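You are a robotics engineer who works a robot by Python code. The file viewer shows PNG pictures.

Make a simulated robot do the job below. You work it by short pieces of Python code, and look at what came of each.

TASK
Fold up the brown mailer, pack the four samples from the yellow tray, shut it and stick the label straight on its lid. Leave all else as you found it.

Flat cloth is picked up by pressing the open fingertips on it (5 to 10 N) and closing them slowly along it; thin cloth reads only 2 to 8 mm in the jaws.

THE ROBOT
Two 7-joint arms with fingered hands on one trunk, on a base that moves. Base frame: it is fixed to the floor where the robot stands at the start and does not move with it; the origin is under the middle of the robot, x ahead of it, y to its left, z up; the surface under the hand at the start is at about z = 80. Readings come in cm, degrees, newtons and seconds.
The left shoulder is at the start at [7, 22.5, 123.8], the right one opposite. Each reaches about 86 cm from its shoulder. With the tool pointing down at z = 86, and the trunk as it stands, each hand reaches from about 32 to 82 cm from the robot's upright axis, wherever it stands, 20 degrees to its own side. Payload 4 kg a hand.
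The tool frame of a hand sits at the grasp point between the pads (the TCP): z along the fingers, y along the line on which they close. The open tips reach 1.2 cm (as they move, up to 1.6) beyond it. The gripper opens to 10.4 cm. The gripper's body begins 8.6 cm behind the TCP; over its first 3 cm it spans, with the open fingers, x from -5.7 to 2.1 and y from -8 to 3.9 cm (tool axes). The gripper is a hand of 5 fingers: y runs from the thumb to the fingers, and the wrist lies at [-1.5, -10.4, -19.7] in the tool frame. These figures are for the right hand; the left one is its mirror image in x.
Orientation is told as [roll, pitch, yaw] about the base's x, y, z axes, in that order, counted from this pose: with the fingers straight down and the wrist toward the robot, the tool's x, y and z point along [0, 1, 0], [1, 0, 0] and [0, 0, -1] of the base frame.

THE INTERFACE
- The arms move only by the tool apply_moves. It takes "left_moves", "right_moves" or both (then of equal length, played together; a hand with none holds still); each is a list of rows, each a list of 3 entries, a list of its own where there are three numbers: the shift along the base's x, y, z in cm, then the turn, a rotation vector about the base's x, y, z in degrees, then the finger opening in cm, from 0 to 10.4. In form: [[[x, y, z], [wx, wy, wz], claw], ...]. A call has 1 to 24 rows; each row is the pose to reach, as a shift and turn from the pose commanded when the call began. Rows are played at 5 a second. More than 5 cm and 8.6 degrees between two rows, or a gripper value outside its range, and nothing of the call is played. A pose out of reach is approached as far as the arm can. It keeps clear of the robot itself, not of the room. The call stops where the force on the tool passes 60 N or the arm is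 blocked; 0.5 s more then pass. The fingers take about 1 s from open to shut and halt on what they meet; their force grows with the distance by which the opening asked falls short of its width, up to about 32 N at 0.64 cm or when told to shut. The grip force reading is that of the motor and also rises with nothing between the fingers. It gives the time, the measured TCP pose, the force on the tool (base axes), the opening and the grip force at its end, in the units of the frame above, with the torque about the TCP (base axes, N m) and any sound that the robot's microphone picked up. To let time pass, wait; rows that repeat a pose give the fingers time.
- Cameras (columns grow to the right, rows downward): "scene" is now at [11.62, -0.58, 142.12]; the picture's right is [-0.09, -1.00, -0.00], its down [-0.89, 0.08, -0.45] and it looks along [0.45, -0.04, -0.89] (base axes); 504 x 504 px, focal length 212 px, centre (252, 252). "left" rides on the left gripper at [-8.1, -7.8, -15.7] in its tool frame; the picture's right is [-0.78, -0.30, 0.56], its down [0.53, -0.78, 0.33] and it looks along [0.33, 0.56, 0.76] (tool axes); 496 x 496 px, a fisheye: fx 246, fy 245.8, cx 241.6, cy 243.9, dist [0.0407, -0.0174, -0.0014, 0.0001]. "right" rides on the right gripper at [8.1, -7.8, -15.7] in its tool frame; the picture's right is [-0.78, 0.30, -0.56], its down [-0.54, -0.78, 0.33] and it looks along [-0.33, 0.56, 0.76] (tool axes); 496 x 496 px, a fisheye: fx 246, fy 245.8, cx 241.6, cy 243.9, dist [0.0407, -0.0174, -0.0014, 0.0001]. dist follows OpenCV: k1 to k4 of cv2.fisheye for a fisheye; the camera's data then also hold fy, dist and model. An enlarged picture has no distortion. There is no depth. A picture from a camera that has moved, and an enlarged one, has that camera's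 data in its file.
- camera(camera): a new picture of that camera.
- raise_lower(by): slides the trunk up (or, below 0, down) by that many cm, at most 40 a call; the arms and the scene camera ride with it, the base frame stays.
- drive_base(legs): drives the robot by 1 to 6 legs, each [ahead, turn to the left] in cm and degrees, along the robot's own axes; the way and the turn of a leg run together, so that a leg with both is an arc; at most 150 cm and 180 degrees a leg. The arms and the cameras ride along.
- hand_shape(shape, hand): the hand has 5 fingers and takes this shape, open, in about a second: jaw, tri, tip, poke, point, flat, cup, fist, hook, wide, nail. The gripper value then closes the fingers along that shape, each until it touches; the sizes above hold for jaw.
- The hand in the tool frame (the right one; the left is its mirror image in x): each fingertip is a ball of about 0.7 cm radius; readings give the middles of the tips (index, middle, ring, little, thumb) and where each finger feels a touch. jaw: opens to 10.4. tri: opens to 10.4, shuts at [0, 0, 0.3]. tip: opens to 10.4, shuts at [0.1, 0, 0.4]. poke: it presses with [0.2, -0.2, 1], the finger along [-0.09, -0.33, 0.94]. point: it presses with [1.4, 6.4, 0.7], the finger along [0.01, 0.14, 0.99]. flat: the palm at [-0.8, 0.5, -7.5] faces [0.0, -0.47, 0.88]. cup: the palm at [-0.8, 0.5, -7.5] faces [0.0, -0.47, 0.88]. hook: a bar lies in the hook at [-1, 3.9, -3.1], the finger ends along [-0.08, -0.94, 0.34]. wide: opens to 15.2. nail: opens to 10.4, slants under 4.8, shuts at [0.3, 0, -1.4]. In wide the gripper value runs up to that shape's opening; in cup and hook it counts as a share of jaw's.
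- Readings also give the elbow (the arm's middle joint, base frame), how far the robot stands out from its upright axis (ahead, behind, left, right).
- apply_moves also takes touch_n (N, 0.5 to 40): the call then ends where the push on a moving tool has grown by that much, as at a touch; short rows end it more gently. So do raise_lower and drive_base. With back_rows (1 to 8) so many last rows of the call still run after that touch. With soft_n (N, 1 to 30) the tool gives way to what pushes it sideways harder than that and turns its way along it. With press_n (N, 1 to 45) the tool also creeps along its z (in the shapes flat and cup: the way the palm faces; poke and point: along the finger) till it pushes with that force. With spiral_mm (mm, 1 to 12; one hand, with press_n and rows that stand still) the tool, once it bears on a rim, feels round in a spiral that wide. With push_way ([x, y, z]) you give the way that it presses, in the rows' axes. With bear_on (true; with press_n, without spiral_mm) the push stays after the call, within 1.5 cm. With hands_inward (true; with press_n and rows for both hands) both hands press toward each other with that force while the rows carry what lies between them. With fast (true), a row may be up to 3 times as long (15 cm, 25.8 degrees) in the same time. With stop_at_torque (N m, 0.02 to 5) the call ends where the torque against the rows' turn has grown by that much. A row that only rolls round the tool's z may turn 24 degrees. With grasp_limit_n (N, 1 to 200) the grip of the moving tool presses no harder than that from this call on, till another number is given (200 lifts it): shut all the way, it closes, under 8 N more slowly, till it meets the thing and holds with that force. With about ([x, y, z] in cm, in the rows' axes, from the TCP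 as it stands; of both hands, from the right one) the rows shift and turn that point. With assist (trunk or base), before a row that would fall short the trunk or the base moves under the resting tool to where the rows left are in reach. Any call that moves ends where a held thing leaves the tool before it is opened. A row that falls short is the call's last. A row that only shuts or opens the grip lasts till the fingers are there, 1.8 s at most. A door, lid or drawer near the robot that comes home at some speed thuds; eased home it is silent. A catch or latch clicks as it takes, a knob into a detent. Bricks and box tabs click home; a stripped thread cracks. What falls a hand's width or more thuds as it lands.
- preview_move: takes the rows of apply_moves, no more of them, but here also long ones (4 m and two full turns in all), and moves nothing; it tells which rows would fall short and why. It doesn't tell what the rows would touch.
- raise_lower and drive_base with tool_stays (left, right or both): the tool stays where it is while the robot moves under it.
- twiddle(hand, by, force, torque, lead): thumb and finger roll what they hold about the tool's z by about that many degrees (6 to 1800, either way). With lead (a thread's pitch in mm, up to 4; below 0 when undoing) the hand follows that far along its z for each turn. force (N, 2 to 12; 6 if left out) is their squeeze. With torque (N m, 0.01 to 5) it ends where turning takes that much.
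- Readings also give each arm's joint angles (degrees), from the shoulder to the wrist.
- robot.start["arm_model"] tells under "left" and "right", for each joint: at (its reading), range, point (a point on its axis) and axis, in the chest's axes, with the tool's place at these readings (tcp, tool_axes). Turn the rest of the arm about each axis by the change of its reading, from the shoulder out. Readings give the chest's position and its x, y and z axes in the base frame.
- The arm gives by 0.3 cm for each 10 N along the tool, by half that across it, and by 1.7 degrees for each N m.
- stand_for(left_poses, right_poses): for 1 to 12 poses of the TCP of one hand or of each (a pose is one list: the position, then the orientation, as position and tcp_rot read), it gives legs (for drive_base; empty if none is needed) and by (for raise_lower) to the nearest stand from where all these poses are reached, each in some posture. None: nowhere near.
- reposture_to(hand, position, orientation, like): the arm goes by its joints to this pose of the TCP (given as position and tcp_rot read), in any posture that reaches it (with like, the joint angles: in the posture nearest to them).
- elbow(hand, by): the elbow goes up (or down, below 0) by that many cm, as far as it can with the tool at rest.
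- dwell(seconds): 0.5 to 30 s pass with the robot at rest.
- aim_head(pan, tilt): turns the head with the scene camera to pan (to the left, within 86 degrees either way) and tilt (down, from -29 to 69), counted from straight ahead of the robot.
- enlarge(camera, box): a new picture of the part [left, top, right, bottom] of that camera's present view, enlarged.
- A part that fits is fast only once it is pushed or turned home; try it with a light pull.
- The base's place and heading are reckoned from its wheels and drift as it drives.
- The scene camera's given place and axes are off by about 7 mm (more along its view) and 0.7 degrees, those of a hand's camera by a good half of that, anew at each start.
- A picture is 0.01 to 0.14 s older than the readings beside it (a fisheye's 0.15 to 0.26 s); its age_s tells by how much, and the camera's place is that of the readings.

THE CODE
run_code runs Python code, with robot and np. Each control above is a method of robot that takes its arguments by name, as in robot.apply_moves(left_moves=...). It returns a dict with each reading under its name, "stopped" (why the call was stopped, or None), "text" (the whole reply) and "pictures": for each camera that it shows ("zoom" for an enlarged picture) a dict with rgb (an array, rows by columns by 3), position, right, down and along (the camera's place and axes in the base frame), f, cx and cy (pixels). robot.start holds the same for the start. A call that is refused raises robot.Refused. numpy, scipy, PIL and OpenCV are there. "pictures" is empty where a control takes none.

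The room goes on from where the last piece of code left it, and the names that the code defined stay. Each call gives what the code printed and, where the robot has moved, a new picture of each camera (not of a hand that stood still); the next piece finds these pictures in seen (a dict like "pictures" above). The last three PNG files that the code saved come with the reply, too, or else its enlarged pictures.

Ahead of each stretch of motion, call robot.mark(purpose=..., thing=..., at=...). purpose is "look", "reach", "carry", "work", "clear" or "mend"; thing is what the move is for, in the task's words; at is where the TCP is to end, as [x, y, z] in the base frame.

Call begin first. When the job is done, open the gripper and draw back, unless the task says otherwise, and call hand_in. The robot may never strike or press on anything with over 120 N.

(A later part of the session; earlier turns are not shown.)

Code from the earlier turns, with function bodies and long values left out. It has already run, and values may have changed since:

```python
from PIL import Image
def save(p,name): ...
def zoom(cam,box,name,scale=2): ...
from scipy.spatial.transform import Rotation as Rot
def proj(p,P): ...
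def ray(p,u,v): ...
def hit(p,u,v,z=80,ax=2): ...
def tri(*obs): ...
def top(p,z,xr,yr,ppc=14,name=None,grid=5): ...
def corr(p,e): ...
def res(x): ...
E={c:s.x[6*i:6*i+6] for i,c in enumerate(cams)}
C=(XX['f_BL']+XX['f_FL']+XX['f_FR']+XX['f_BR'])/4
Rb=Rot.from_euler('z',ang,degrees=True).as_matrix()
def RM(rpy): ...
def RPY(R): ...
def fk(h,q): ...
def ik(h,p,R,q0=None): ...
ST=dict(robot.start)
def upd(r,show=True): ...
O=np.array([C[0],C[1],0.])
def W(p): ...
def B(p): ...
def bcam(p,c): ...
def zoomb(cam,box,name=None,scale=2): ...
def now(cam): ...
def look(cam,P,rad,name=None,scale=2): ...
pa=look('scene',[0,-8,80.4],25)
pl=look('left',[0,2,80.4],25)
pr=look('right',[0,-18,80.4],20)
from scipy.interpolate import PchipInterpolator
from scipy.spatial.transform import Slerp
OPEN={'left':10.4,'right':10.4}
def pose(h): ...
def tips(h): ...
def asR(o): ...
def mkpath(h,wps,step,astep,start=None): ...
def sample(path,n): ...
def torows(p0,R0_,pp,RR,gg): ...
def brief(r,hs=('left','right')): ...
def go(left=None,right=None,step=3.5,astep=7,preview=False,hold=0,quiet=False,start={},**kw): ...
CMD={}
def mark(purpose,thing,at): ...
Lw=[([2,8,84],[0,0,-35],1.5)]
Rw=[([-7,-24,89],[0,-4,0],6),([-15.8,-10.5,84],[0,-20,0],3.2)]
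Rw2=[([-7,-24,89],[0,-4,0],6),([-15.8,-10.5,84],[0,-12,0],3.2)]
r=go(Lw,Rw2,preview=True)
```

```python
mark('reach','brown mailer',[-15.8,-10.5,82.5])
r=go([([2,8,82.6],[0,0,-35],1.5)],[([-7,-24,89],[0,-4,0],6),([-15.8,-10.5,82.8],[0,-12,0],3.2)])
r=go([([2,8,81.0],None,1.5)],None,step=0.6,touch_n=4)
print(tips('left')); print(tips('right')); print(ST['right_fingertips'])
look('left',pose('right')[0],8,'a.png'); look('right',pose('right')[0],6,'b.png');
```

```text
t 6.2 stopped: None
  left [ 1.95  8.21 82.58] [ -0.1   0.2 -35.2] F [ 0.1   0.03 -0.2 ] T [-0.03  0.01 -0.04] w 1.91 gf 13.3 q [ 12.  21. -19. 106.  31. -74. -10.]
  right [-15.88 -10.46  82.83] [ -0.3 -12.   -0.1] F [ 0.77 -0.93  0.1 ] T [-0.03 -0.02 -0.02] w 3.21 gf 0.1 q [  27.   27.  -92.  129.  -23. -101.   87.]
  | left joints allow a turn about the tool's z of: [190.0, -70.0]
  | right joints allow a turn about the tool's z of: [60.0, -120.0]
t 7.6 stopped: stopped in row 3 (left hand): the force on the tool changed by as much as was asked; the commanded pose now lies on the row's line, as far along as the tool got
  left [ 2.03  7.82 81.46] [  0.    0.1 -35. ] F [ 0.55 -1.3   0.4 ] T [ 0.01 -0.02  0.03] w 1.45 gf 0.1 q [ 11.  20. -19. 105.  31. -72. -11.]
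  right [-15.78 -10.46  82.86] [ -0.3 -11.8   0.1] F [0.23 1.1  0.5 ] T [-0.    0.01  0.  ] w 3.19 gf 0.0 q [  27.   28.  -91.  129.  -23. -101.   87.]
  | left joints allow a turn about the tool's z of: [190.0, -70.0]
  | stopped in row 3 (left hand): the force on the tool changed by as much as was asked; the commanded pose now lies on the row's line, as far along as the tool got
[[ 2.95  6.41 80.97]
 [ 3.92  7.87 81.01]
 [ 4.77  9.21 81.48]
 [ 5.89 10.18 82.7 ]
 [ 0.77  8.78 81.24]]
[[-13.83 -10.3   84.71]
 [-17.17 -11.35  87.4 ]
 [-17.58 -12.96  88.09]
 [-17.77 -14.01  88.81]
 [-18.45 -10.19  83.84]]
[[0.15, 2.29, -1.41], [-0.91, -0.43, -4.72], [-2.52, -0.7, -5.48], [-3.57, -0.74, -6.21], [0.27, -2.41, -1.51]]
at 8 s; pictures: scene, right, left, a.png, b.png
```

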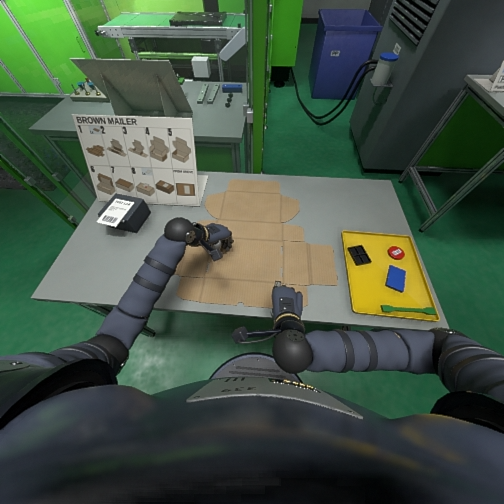

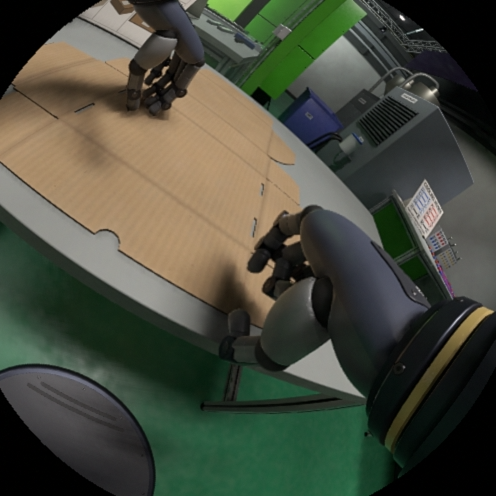

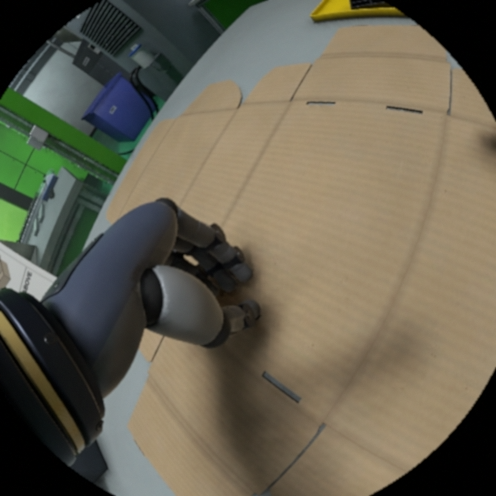

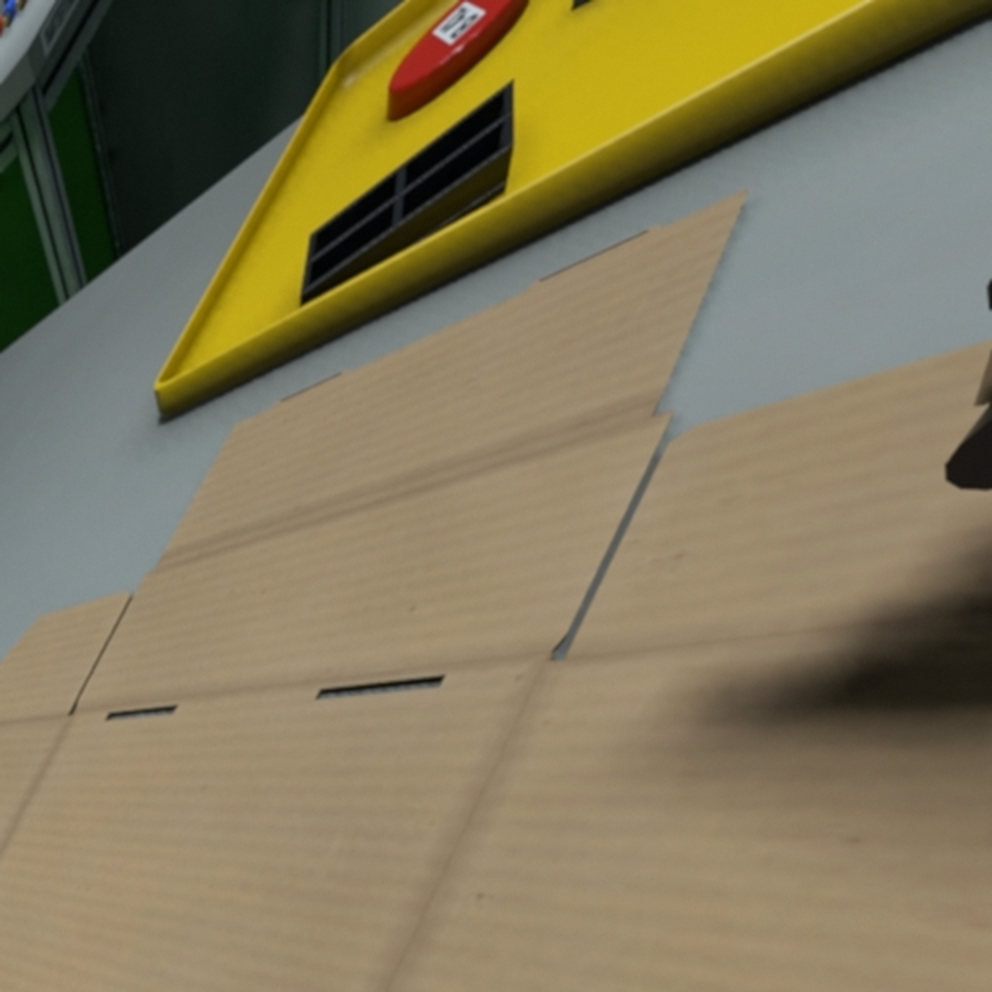

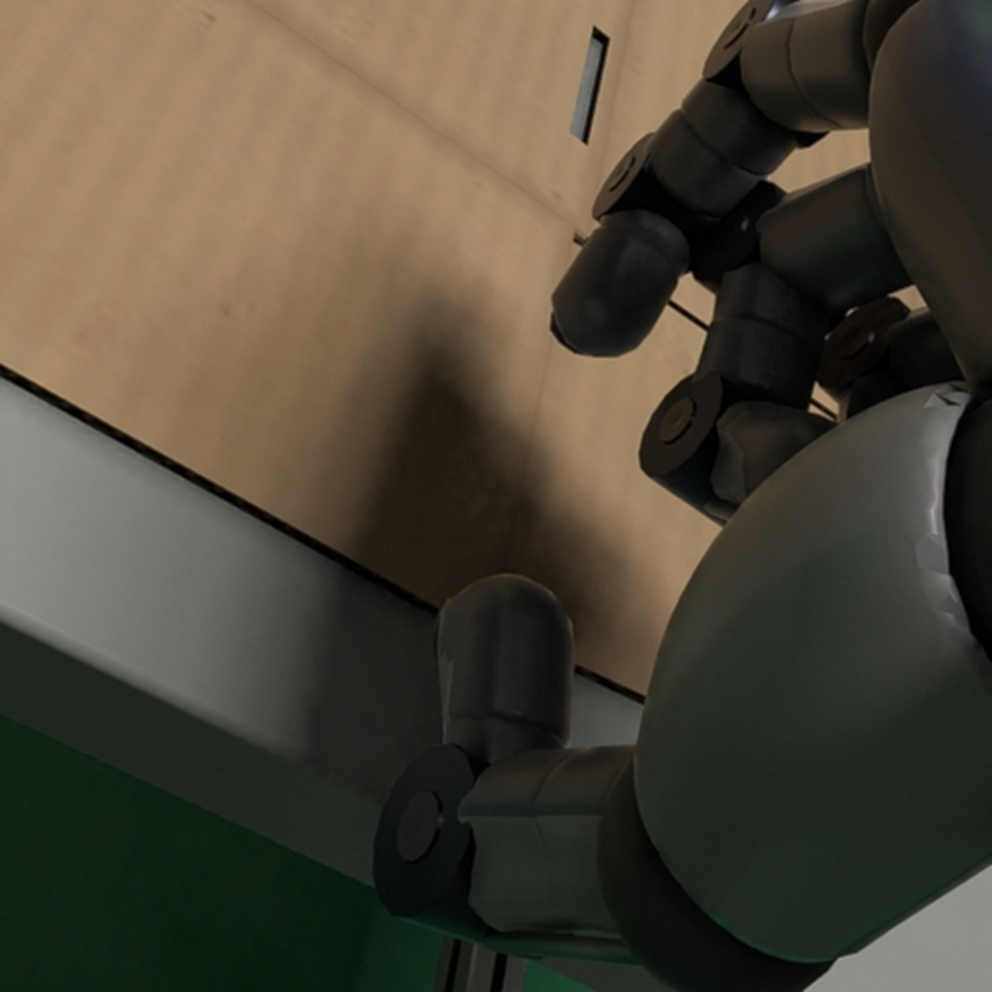

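```python
pz=look('right',pose('right')[0],6)
p,R=pose('right')
def toolhit(pz,u,v,x,h='right'):
    p,R=pose(h); o=(pz['position']-p)@R; d=ray(pz,u/2,v/2)@R; return o+d*(x-o[0])/d[0]
print('thumb DIP',toolhit(pz,420,825,1.15),'idx DIP',toolhit(pz,622,175,0.9),'idx PIP',toolhit(pz,738,32,1.0),'mid DIP',toolhit(pz,678,418,-0.1))
print('idx nail',toolhit(pz,555,332,0.3),'thumb ball',toolhit(pz,508,635,0.27),'idx ball',toolhit(pz,612,295,0.15))
print(proj(pz,tips('right'))*2)
look('right',tips('right')[4],2.5,'a.png');look('right',tips('right')[0],2.5,'b.png');look('left',tips('left')[4],2.5,'c.png');
```

```text
thumb DIP [ 1.15 -5.15 -3.05] idx DIP [ 0.9   3.26 -2.36] idx PIP [ 1.    4.68 -4.28] mid DIP [-0.1  -0.16 -3.59]
idx nail [ 0.3   1.63 -0.83] thumb ball [ 0.27 -2.76 -2.01] idx ball [ 0.15  2.02 -1.74]
[[ 602.46  285.15]
 [ 794.42  453.13]
 [ 946.68  532.58]
 [1067.74  570.69]
 [ 492.83  610.46]]
at 8 s; pictures: a.png, b.png, c.png
```

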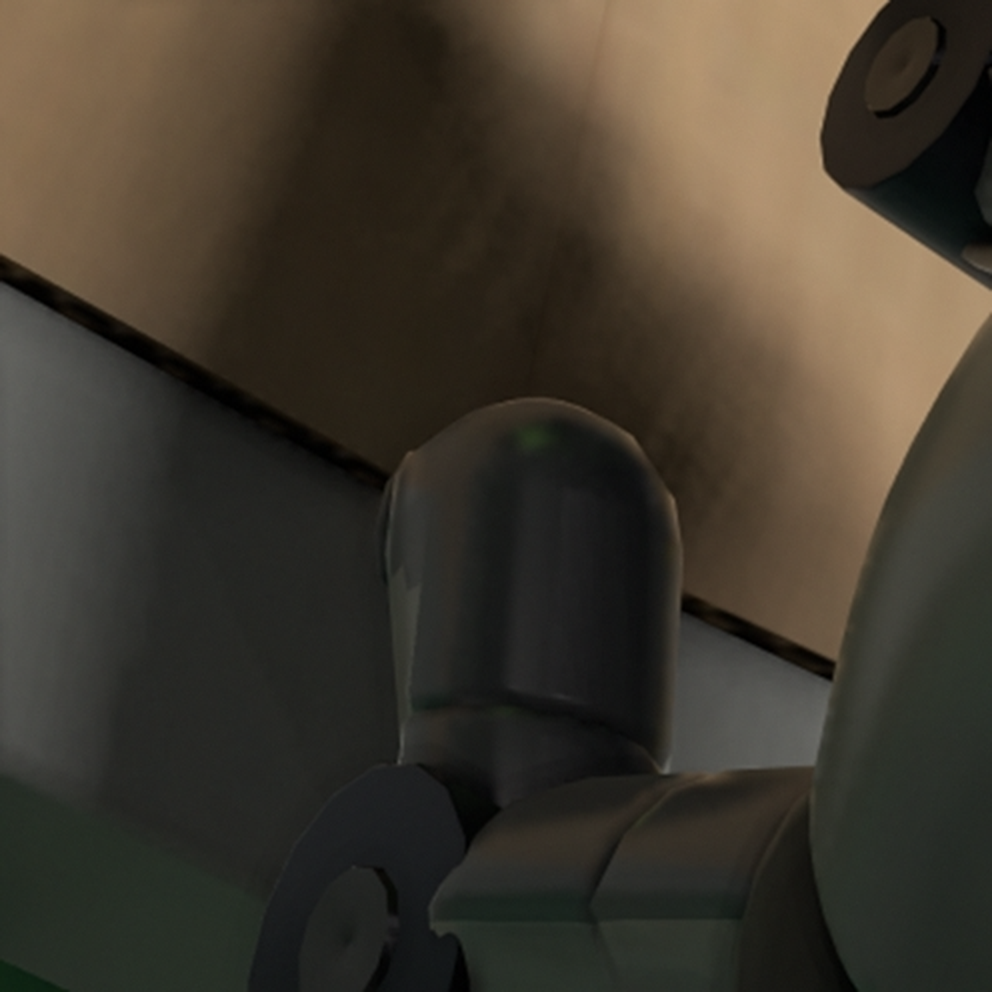

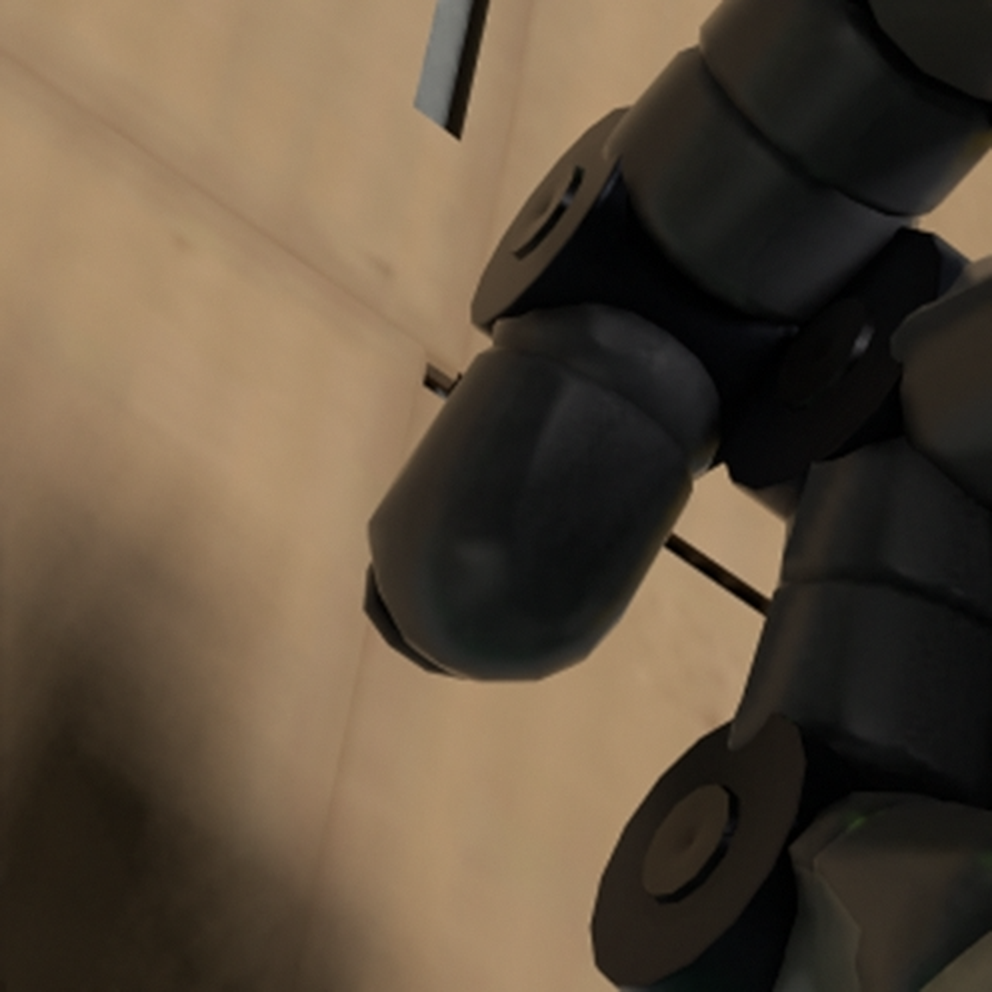

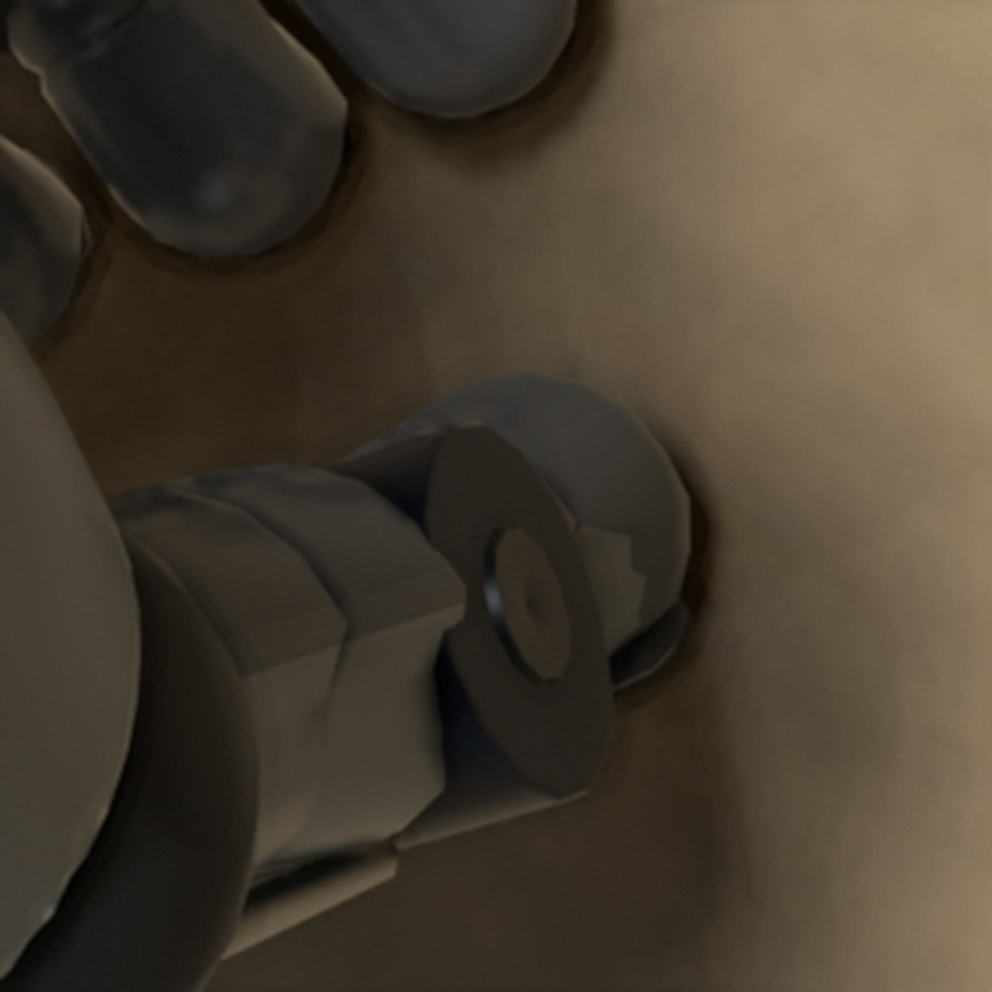

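```python
mark('work','brown mailer',pose('left')[0])
r=robot.apply_moves(left_moves=[[[0,0,0],[0,0,0],1.5]]*4,press_n=10,bear_on=True); upd(r,False); brief(r)
mark('reach','brown mailer',[-15.3,-10.5,79.9])
r=go(None,[([-15.3,-10.5,80.8],None,None,1.2),([-15.3,-10.5,79.3],None,None,0.25)],touch_n=2.5)
print(tips('right')); print(ST['right_fingertips'])
look('right',tips('right')[4],3,'a.png');
```

```text
t 8.9 stopped: None
  left [ 2.03  7.84 81.44] [ -0.   -0.1 -35. ] F [-0.32  0.43  9.4 ] T [-0.02  0.06  0.03] w 1.5 gf 0.0 q [ 11.  20. -19. 105.  31. -71. -11.]
  right [-15.83 -10.49  82.86] [ -0.3 -11.9   0.1] F [ 0.77  0.62 -0.5 ] T [-0.   -0.02  0.  ] w 3.19 gf 0.1 q [  27.   28.  -91.  129.  -23. -101.   87.]
  | left_mean force: [-0.76, 0.77, 8.94]
  | left_still pressing with: 10
  | left_touch: [[-1.04, 1.52, 1.19], [0.74, 1.32, 1.25], -, -, [-0.41, -1.78, 1.15]]
  | right_mean force: [0.02, 0.42, -0.09]
  | left joints allow a turn about the tool's z of: [180.0, -70.0]
t 11.2 stopped: stopped in row 7 (right hand): the force on the tool changed by as much as was asked; the commanded pose now lies on the row's line, as far along as the tool got
  left [ 2.06  7.78 81.45] [  0.    0.  -34.9] F [ 0.46 -0.19  8.1 ] T [0.03 0.13 0.  ] w 1.5 gf 0.1 q [ 11.  20. -19. 105.  31. -71. -11.]
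  right [-15.29 -10.49  79.75] [ -0.3 -11.8   0.1] F [ 0.13 -0.48  0.7 ] T [ 0.04 -0.04  0.  ] w 3.15 gf 0.1 q [ 26.  28. -92. 123. -24. -95.  89.]
  | left_still pressing with: 10
  | left_touch: [[-1.07, 1.5, 1.23], -, -, -, [-0.28, -1.86, 1.24]]
  | right_touch: [-, -, -, -, [-0.35, -2.62, -0.82]]
  | right joints allow a turn about the tool's z of: [70.0, -120.0]
  | stopped in row 7 (right hand): the force on the tool changed by as much as was asked; the commanded pose now lies on the row's line, as far along as the tool got
[[-13.34 -10.33  81.6 ]
 [-16.67 -11.38  84.29]
 [-17.09 -12.98  84.98]
 [-17.28 -14.03  85.7 ]
 [-17.96 -10.22  80.73]]
[[0.15, 2.29, -1.41], [-0.91, -0.43, -4.72], [-2.52, -0.7, -5.48], [-3.57, -0.74, -6.21], [0.27, -2.41, -1.51]]
at 11 s; pictures: scene, right, a.png
```

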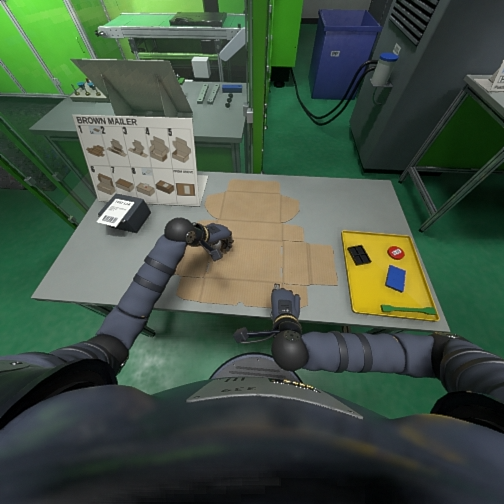

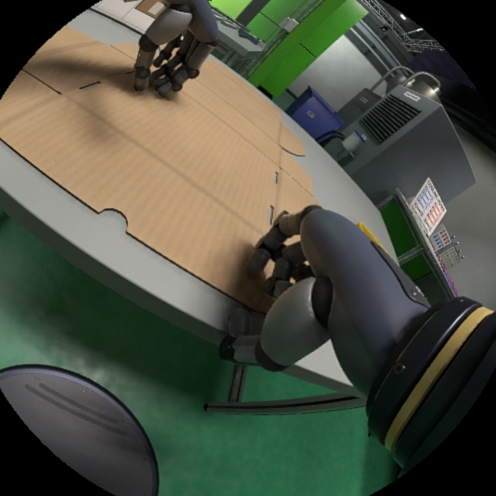

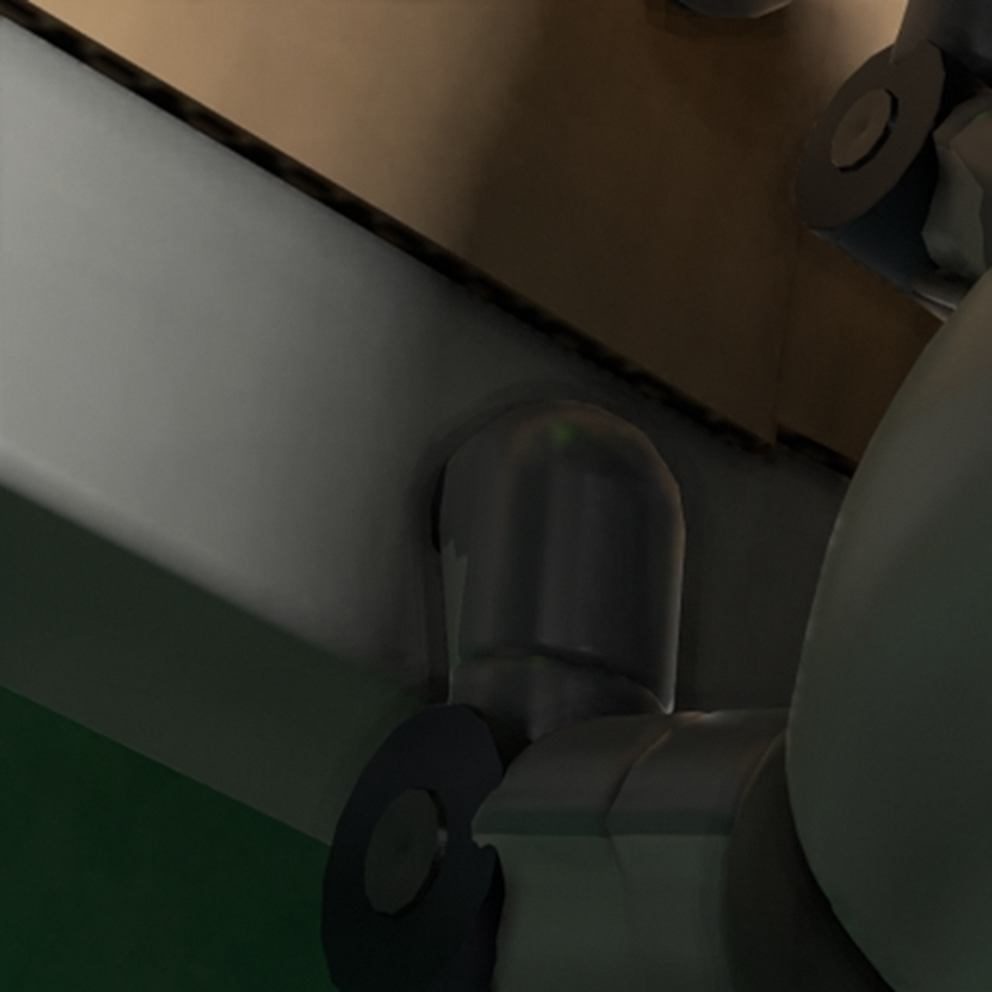

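```python
mark('work','brown mailer',[-13.7,-10.5,79.7])
p,R=pose('right')
r=go(None,[(p+[1.6,0,0],None,None,0.25)],press_n=3,push_way=[0,0,-1],hold=2)
print(tips('right')); print(ST['right_fingertips'])
look('right',tips('right')[4],3,'a.png');
```

```text
t 13.5 stopped: None
  left [ 2.02  7.82 81.41] [  0.1  -0.1 -35. ] F [0.86 0.64 9.4 ] T [ 0.03  0.1  -0.03] w 1.6 gf 0.1 q [ 11.  20. -19. 105.  31. -71. -11.]
  right [-13.76 -10.52  79.81] [ -0.3 -11.7   0.2] F [-2.94  0.56  2.4 ] T [ 0.01  0.11 -0.01] w 3.21 gf 0.1 q [ 26.  28. -90. 122. -22. -94.  88.]
  | left_mean force: [-0.03, -0.06, 9.9]
  | left_still pressing with: 10
  | left_touch: [[-1.03, 1.39, 1.23], [0.66, 1.36, 1.22], -, -, [-0.38, -1.82, 1.14]]
  | right_mean force: [-3.36, 0.27, 3.57]
  | right_touch: [-, -, -, -, [-0.26, -2.31, -0.69]]
  | right joints allow a turn about the tool's z of: [70.0, -110.0]
[[-11.8  -10.35  81.65]
 [-15.14 -11.41  84.35]
 [-15.55 -13.01  85.05]
 [-15.73 -14.06  85.76]
 [-16.51 -10.33  80.74]]
[[0.15, 2.29, -1.41], [-0.91, -0.43, -4.72], [-2.52, -0.7, -5.48], [-3.57, -0.74, -6.21], [0.19, -2.5, -1.47]]
at 14 s; pictures: scene, right, a.png
```

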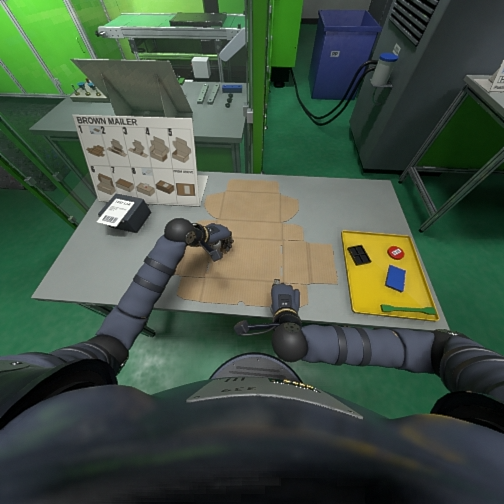

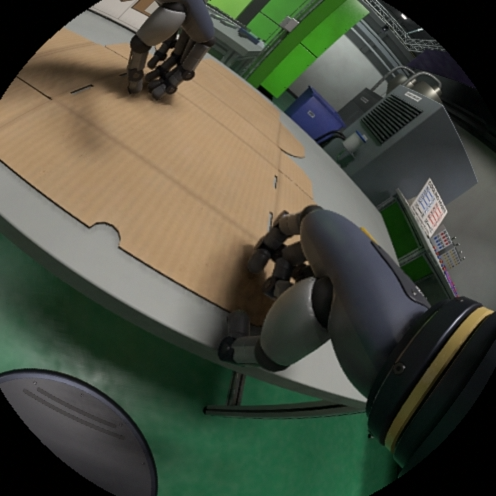

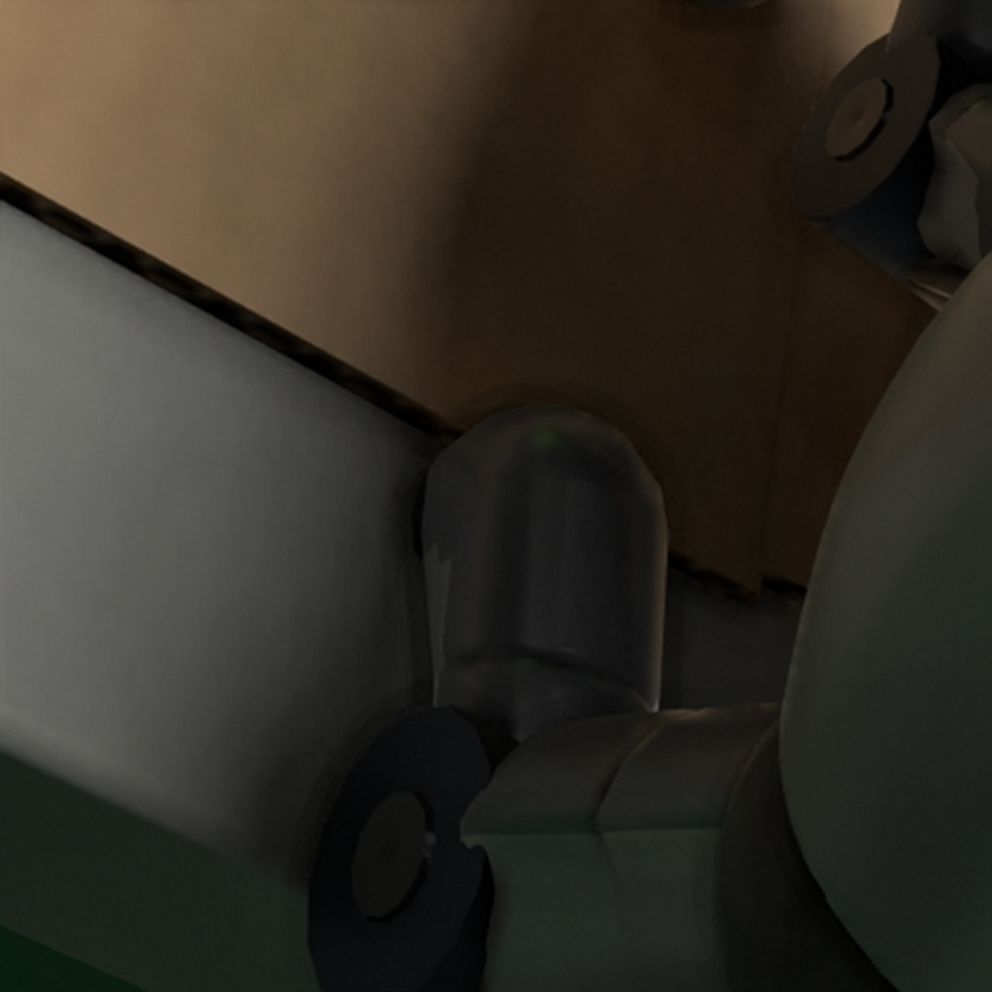

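```python
pa=look('scene',[0,-8,80.3],25); top(pa,80.4,(-22,22),(-35,15),20,'a.png')
pr=look('right',[-14,-6,80.3],9); top(pr,80.25,(-22,-6),(-15,3),55,'b.png',grid=1)
```

```text
at 14 s; pictures: a.png, b.png
```

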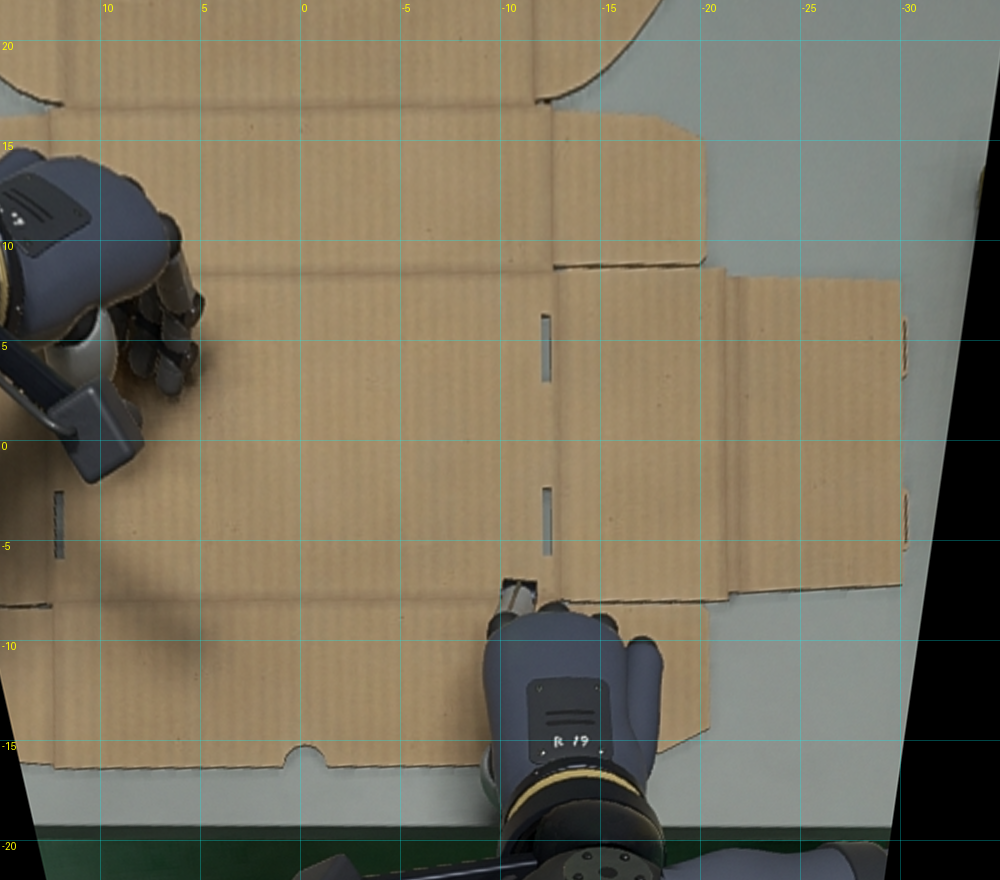

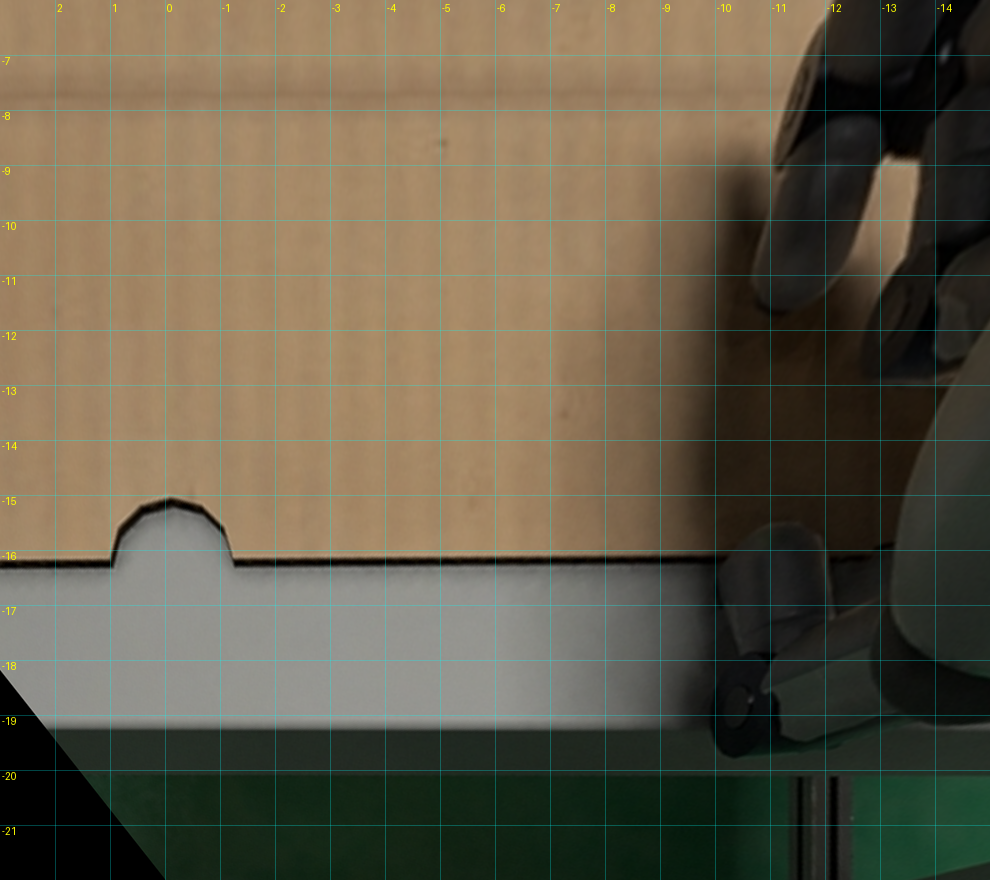

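```python
p,R=pose('right')
r=go(None,[(p+[0.25,0,0.3],None,None,0.2),(p+[0.55,0,1.6],None,None,0.4)],hold=2)
print(tips('right')); print(ST['right_fingertips'])
look('right',tips('right')[4],5,'a.png');
```

```text
t 15.6 stopped: None
  left [ 2.09  7.94 81.48] [  0.1  -0.1 -35. ] F [ 1.19 -0.2  11.9 ] T [ 0.02  0.11 -0.02] w 1.28 gf 0.1 q [ 11.  20. -19. 105.  31. -71. -11.]
  right [-13.1  -10.52  81.4 ] [ -0.3 -11.9   0.1] F [ 0.62  0.79 -0.3 ] T [0.02 0.01 0.01] w 3.15 gf 0.1 q [ 27.  28. -88. 124. -21. -95.  86.]
  | left_mean force: [1.58, -0.46, 10.27]
  | left_still pressing with: 10
  | left_touch: [[-1.06, 1.62, 1.33], -, -, -, [-0.48, -1.79, 1.24]]
  | right_mean force: [-0.03, 0.04, -0.05]
  | right joints allow a turn about the tool's z of: [70.0, -110.0]
[[-11.15 -10.35  83.25]
 [-14.49 -11.4   85.93]
 [-14.91 -13.01  86.63]
 [-15.1  -14.06  87.34]
 [-15.79 -10.26  82.35]]
[[0.15, 2.29, -1.41], [-0.91, -0.43, -4.72], [-2.52, -0.7, -5.48], [-3.57, -0.74, -6.21], [0.25, -2.44, -1.49]]
at 16 s; pictures: scene, right, left, a.png
```

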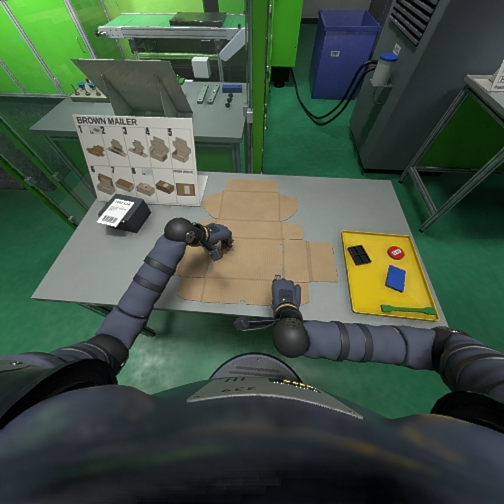

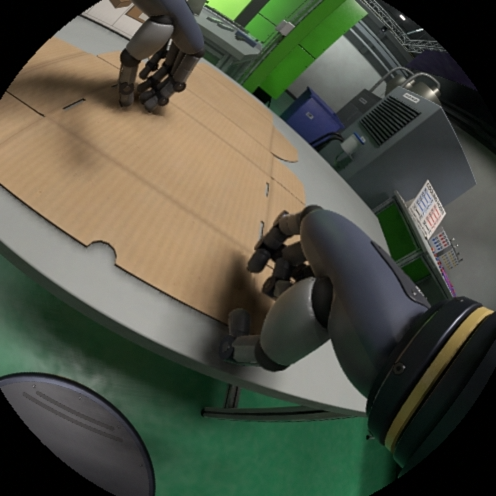

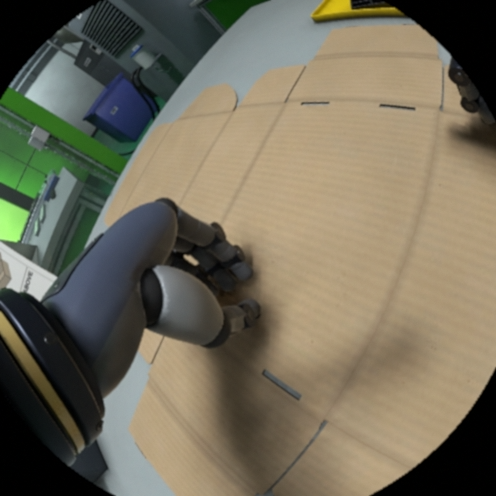

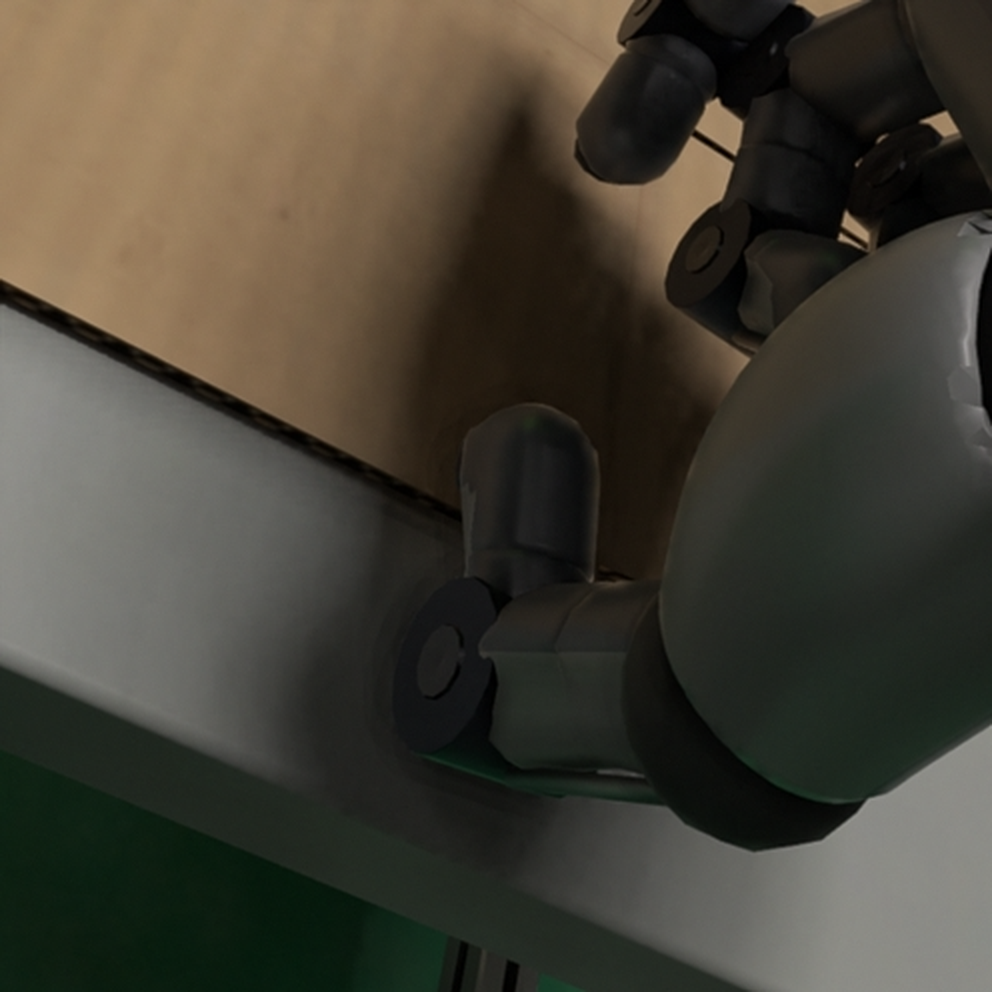

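```python
TH=np.array([0.27,-2.41,-1.51])
def at(pt,rpy,off): return np.asarray(pt,float)-asR(rpy)@np.asarray(off,float)
for o in ([0,-25,0],[0,-25,20],[0,-25,35]):
    w=[(at([-23.5,-10,82.5],o,TH),o,3.2),(at([-23,-10,79],o,TH),o,3.2),(at([-20.4,-10,79],o,TH),o,3.2),(at([-19.5,-10,83],o,TH),o,3.2),(at([-14,-10,87],[0,-5,o[2]],TH),[0,-5,o[2]],3.2)]
    print(o); r=go(None,w,preview=True)
```

```text
[0, -25, 0]
9 rows; every row is in reach
right fingertips at the last pose, as now bent (base frame): [[31.2, -12.6, 87.2], [28.0, -12.9, 90.3], [27.2, -14.4, 91.1], [26.8, -15.4, 91.8], [26.6, -11.4, 86.9]]
[0, -25, 20]
10 rows; every row is in reach
right fingertips at the last pose, as now bent (base frame): [[31.3, -11.0, 87.2], [28.5, -12.4, 90.3], [28.2, -14.0, 91.1], [28.2, -15.1, 91.7], [26.7, -11.4, 86.9]]
[0, -25, 35]
12 rows; every row is in reach
right fingertips at the last pose, as now bent (base frame): [[31.1, -9.8, 87.2], [28.7, -11.8, 90.3], [28.9, -13.5, 91.1], [29.1, -14.6, 91.8], [26.7, -11.4, 86.9]]
at 16 s; pictures: scene
```

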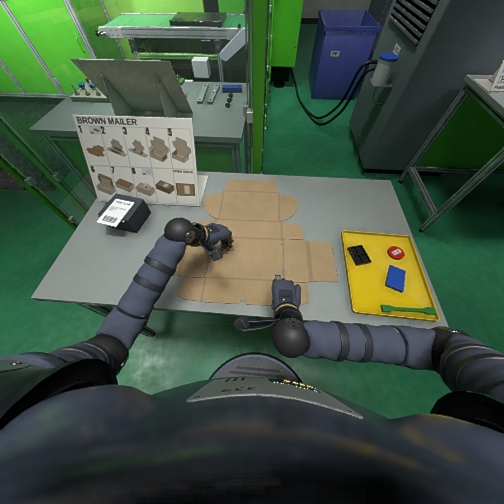

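```python
p,R=pose('left')
mark('work','brown mailer',p+[-5.3,0,0])
r=go([(p+[-5.3,0,0],[0,0,-36],None,0.8)],None,press_n=7,bear_on=True,hold=1)
pa=look('scene',[-4,-4,80.3],28); top(pa,80.3,(-26,18),(-33,22),18,'a.png')
```

```text
t 17.7 stopped: None
  left [-3.31  7.82 81.44] [ -0.2  -0.3 -36. ] F [ 1.56 -0.41  7.6 ] T [0.09 0.12 0.02] w 1.6 gf 0.0 q [  3.  23. -19. 114.  30. -71.  -9.]
  right [-13.05 -10.49  81.37] [ -0.3 -11.9   0.1] F [-0.93  0.37  0.  ] T [ 0.01 -0.02 -0.01] w 3.15 gf 0.1 q [ 27.  28. -88. 124. -21. -95.  86.]
  | left_still pressing with: 7
  | left_touch: [-, -, -, -, [-0.36, -1.88, 1.14]]
  | left joints allow a turn about the tool's z of: [200.0, -70.0]
at 18 s; pictures: scene, left, a.png
```

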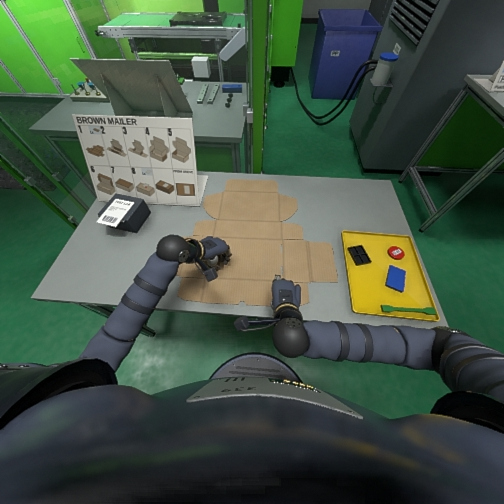

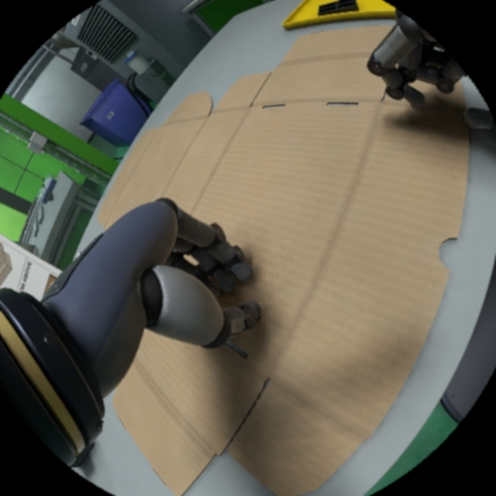

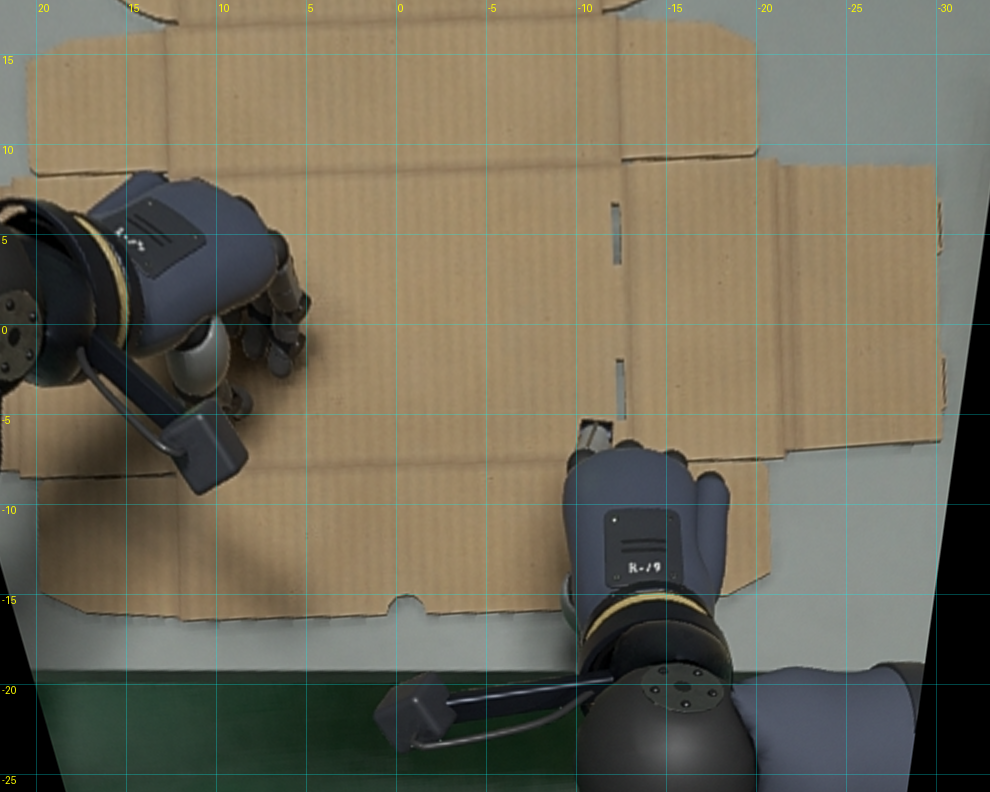

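```python
mark('mend','brown mailer',[1,5.5,81.4])
r=go([([-1.5,7,83.2],[0,1,-52],6),([1,5.5,82.3],[0,3,-75],10.4)],None,hold=1)
r=go([([1,5.5,81.0],None,None,0.4)],None,touch_n=3)
print(tips('left'))
p,R=pose('left')
mark('work','brown mailer',p+[-5.6,0,0])
r=go([(p+[-0.05,0,0],None,None,0.025),(p+[-5.6,0,0],[0,3,-77],None,0.8)],None,press_n=7,bear_on=True,hold=1)
pa=look('scene',[-4,-4,80.3],28); top(pa,80.3,(-26,18),(-33,22),18,'a.png')
```

```text
t 19.4 stopped: None
  left [ 0.96  5.63 81.97] [  0.1   3.1 -75.3] F [-0.56  0.16  0.  ] T [-0.01  0.02  0.  ] w 9.45 gf 0.0 q [ 25.  25. -29.  94.  58. -79. -46.]
  right [-13.06 -10.54  81.36] [ -0.3 -11.9   0.2] F [-0.03  0.51  0.6 ] T [-0.03  0.02  0.01] w 3.15 gf 0.1 q [ 27.  28. -88. 124. -21. -95.  86.]
  | left joints allow a turn about the tool's z of: [150.0, -110.0]
t 20.6 stopped: stopped in row 3 (left hand): the force on the tool changed by as much as was asked; the commanded pose now lies on the row's line, as far along as the tool got
  left [ 1.03  5.44 81.7 ] [  0.1   3.  -75.1] F [-0.35 -0.61  1.1 ] T [-0.09 -0.02 -0.01] w 9.47 gf 0.0 q [ 24.  25. -29.  93.  58. -79. -46.]
  right [-13.06 -10.56  81.34] [ -0.3 -11.8   0.1] F [-0.56  0.16 -0.2 ] T [-0.03  0.03 -0.02] w 3.15 gf 0.1 q [ 27.  28. -88. 124. -21. -95.  86.]
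  | left_touch: [-, [0.85, 6.17, 1.15], -, -, -]
  | left joints allow a turn about the tool's z of: [150.0, -110.0]
  | stopped in row 3 (left hand): the force on the tool changed by as much as was asked; the commanded pose now lies on the row's line, as far along as the tool got
[[ 2.01 -0.32 81.07]
 [ 3.5  -0.   80.94]
 [ 5.26  0.44 81.4 ]
 [ 6.68  0.94 83.39]
 [-0.45 11.18 81.88]]
t 22.8 stopped: None
  left [-4.48  5.58 81.77] [  0.7   2.5 -76.4] F [ 3.28 -0.26  8.  ] T [-0.46 -0.18  0.19] w 9.51 gf 0.1 q [ 16.  29. -29. 105.  57. -78. -43.]
  right [-13.09 -10.55  81.36] [ -0.3 -11.9   0.1] F [-0.73  0.01 -0.2 ] T [ 0.01  0.02 -0.02] w 3.15 gf 0.0 q [ 27.  28. -88. 124. -21. -95.  86.]
  | left_still pressing with: 7
  | left_touch: [-, [0.75, 6.17, 1.1], -, -, -]
  | left joints allow a turn about the tool's z of: [170.0, -110.0]
at 23 s; pictures: scene, left, a.png
```

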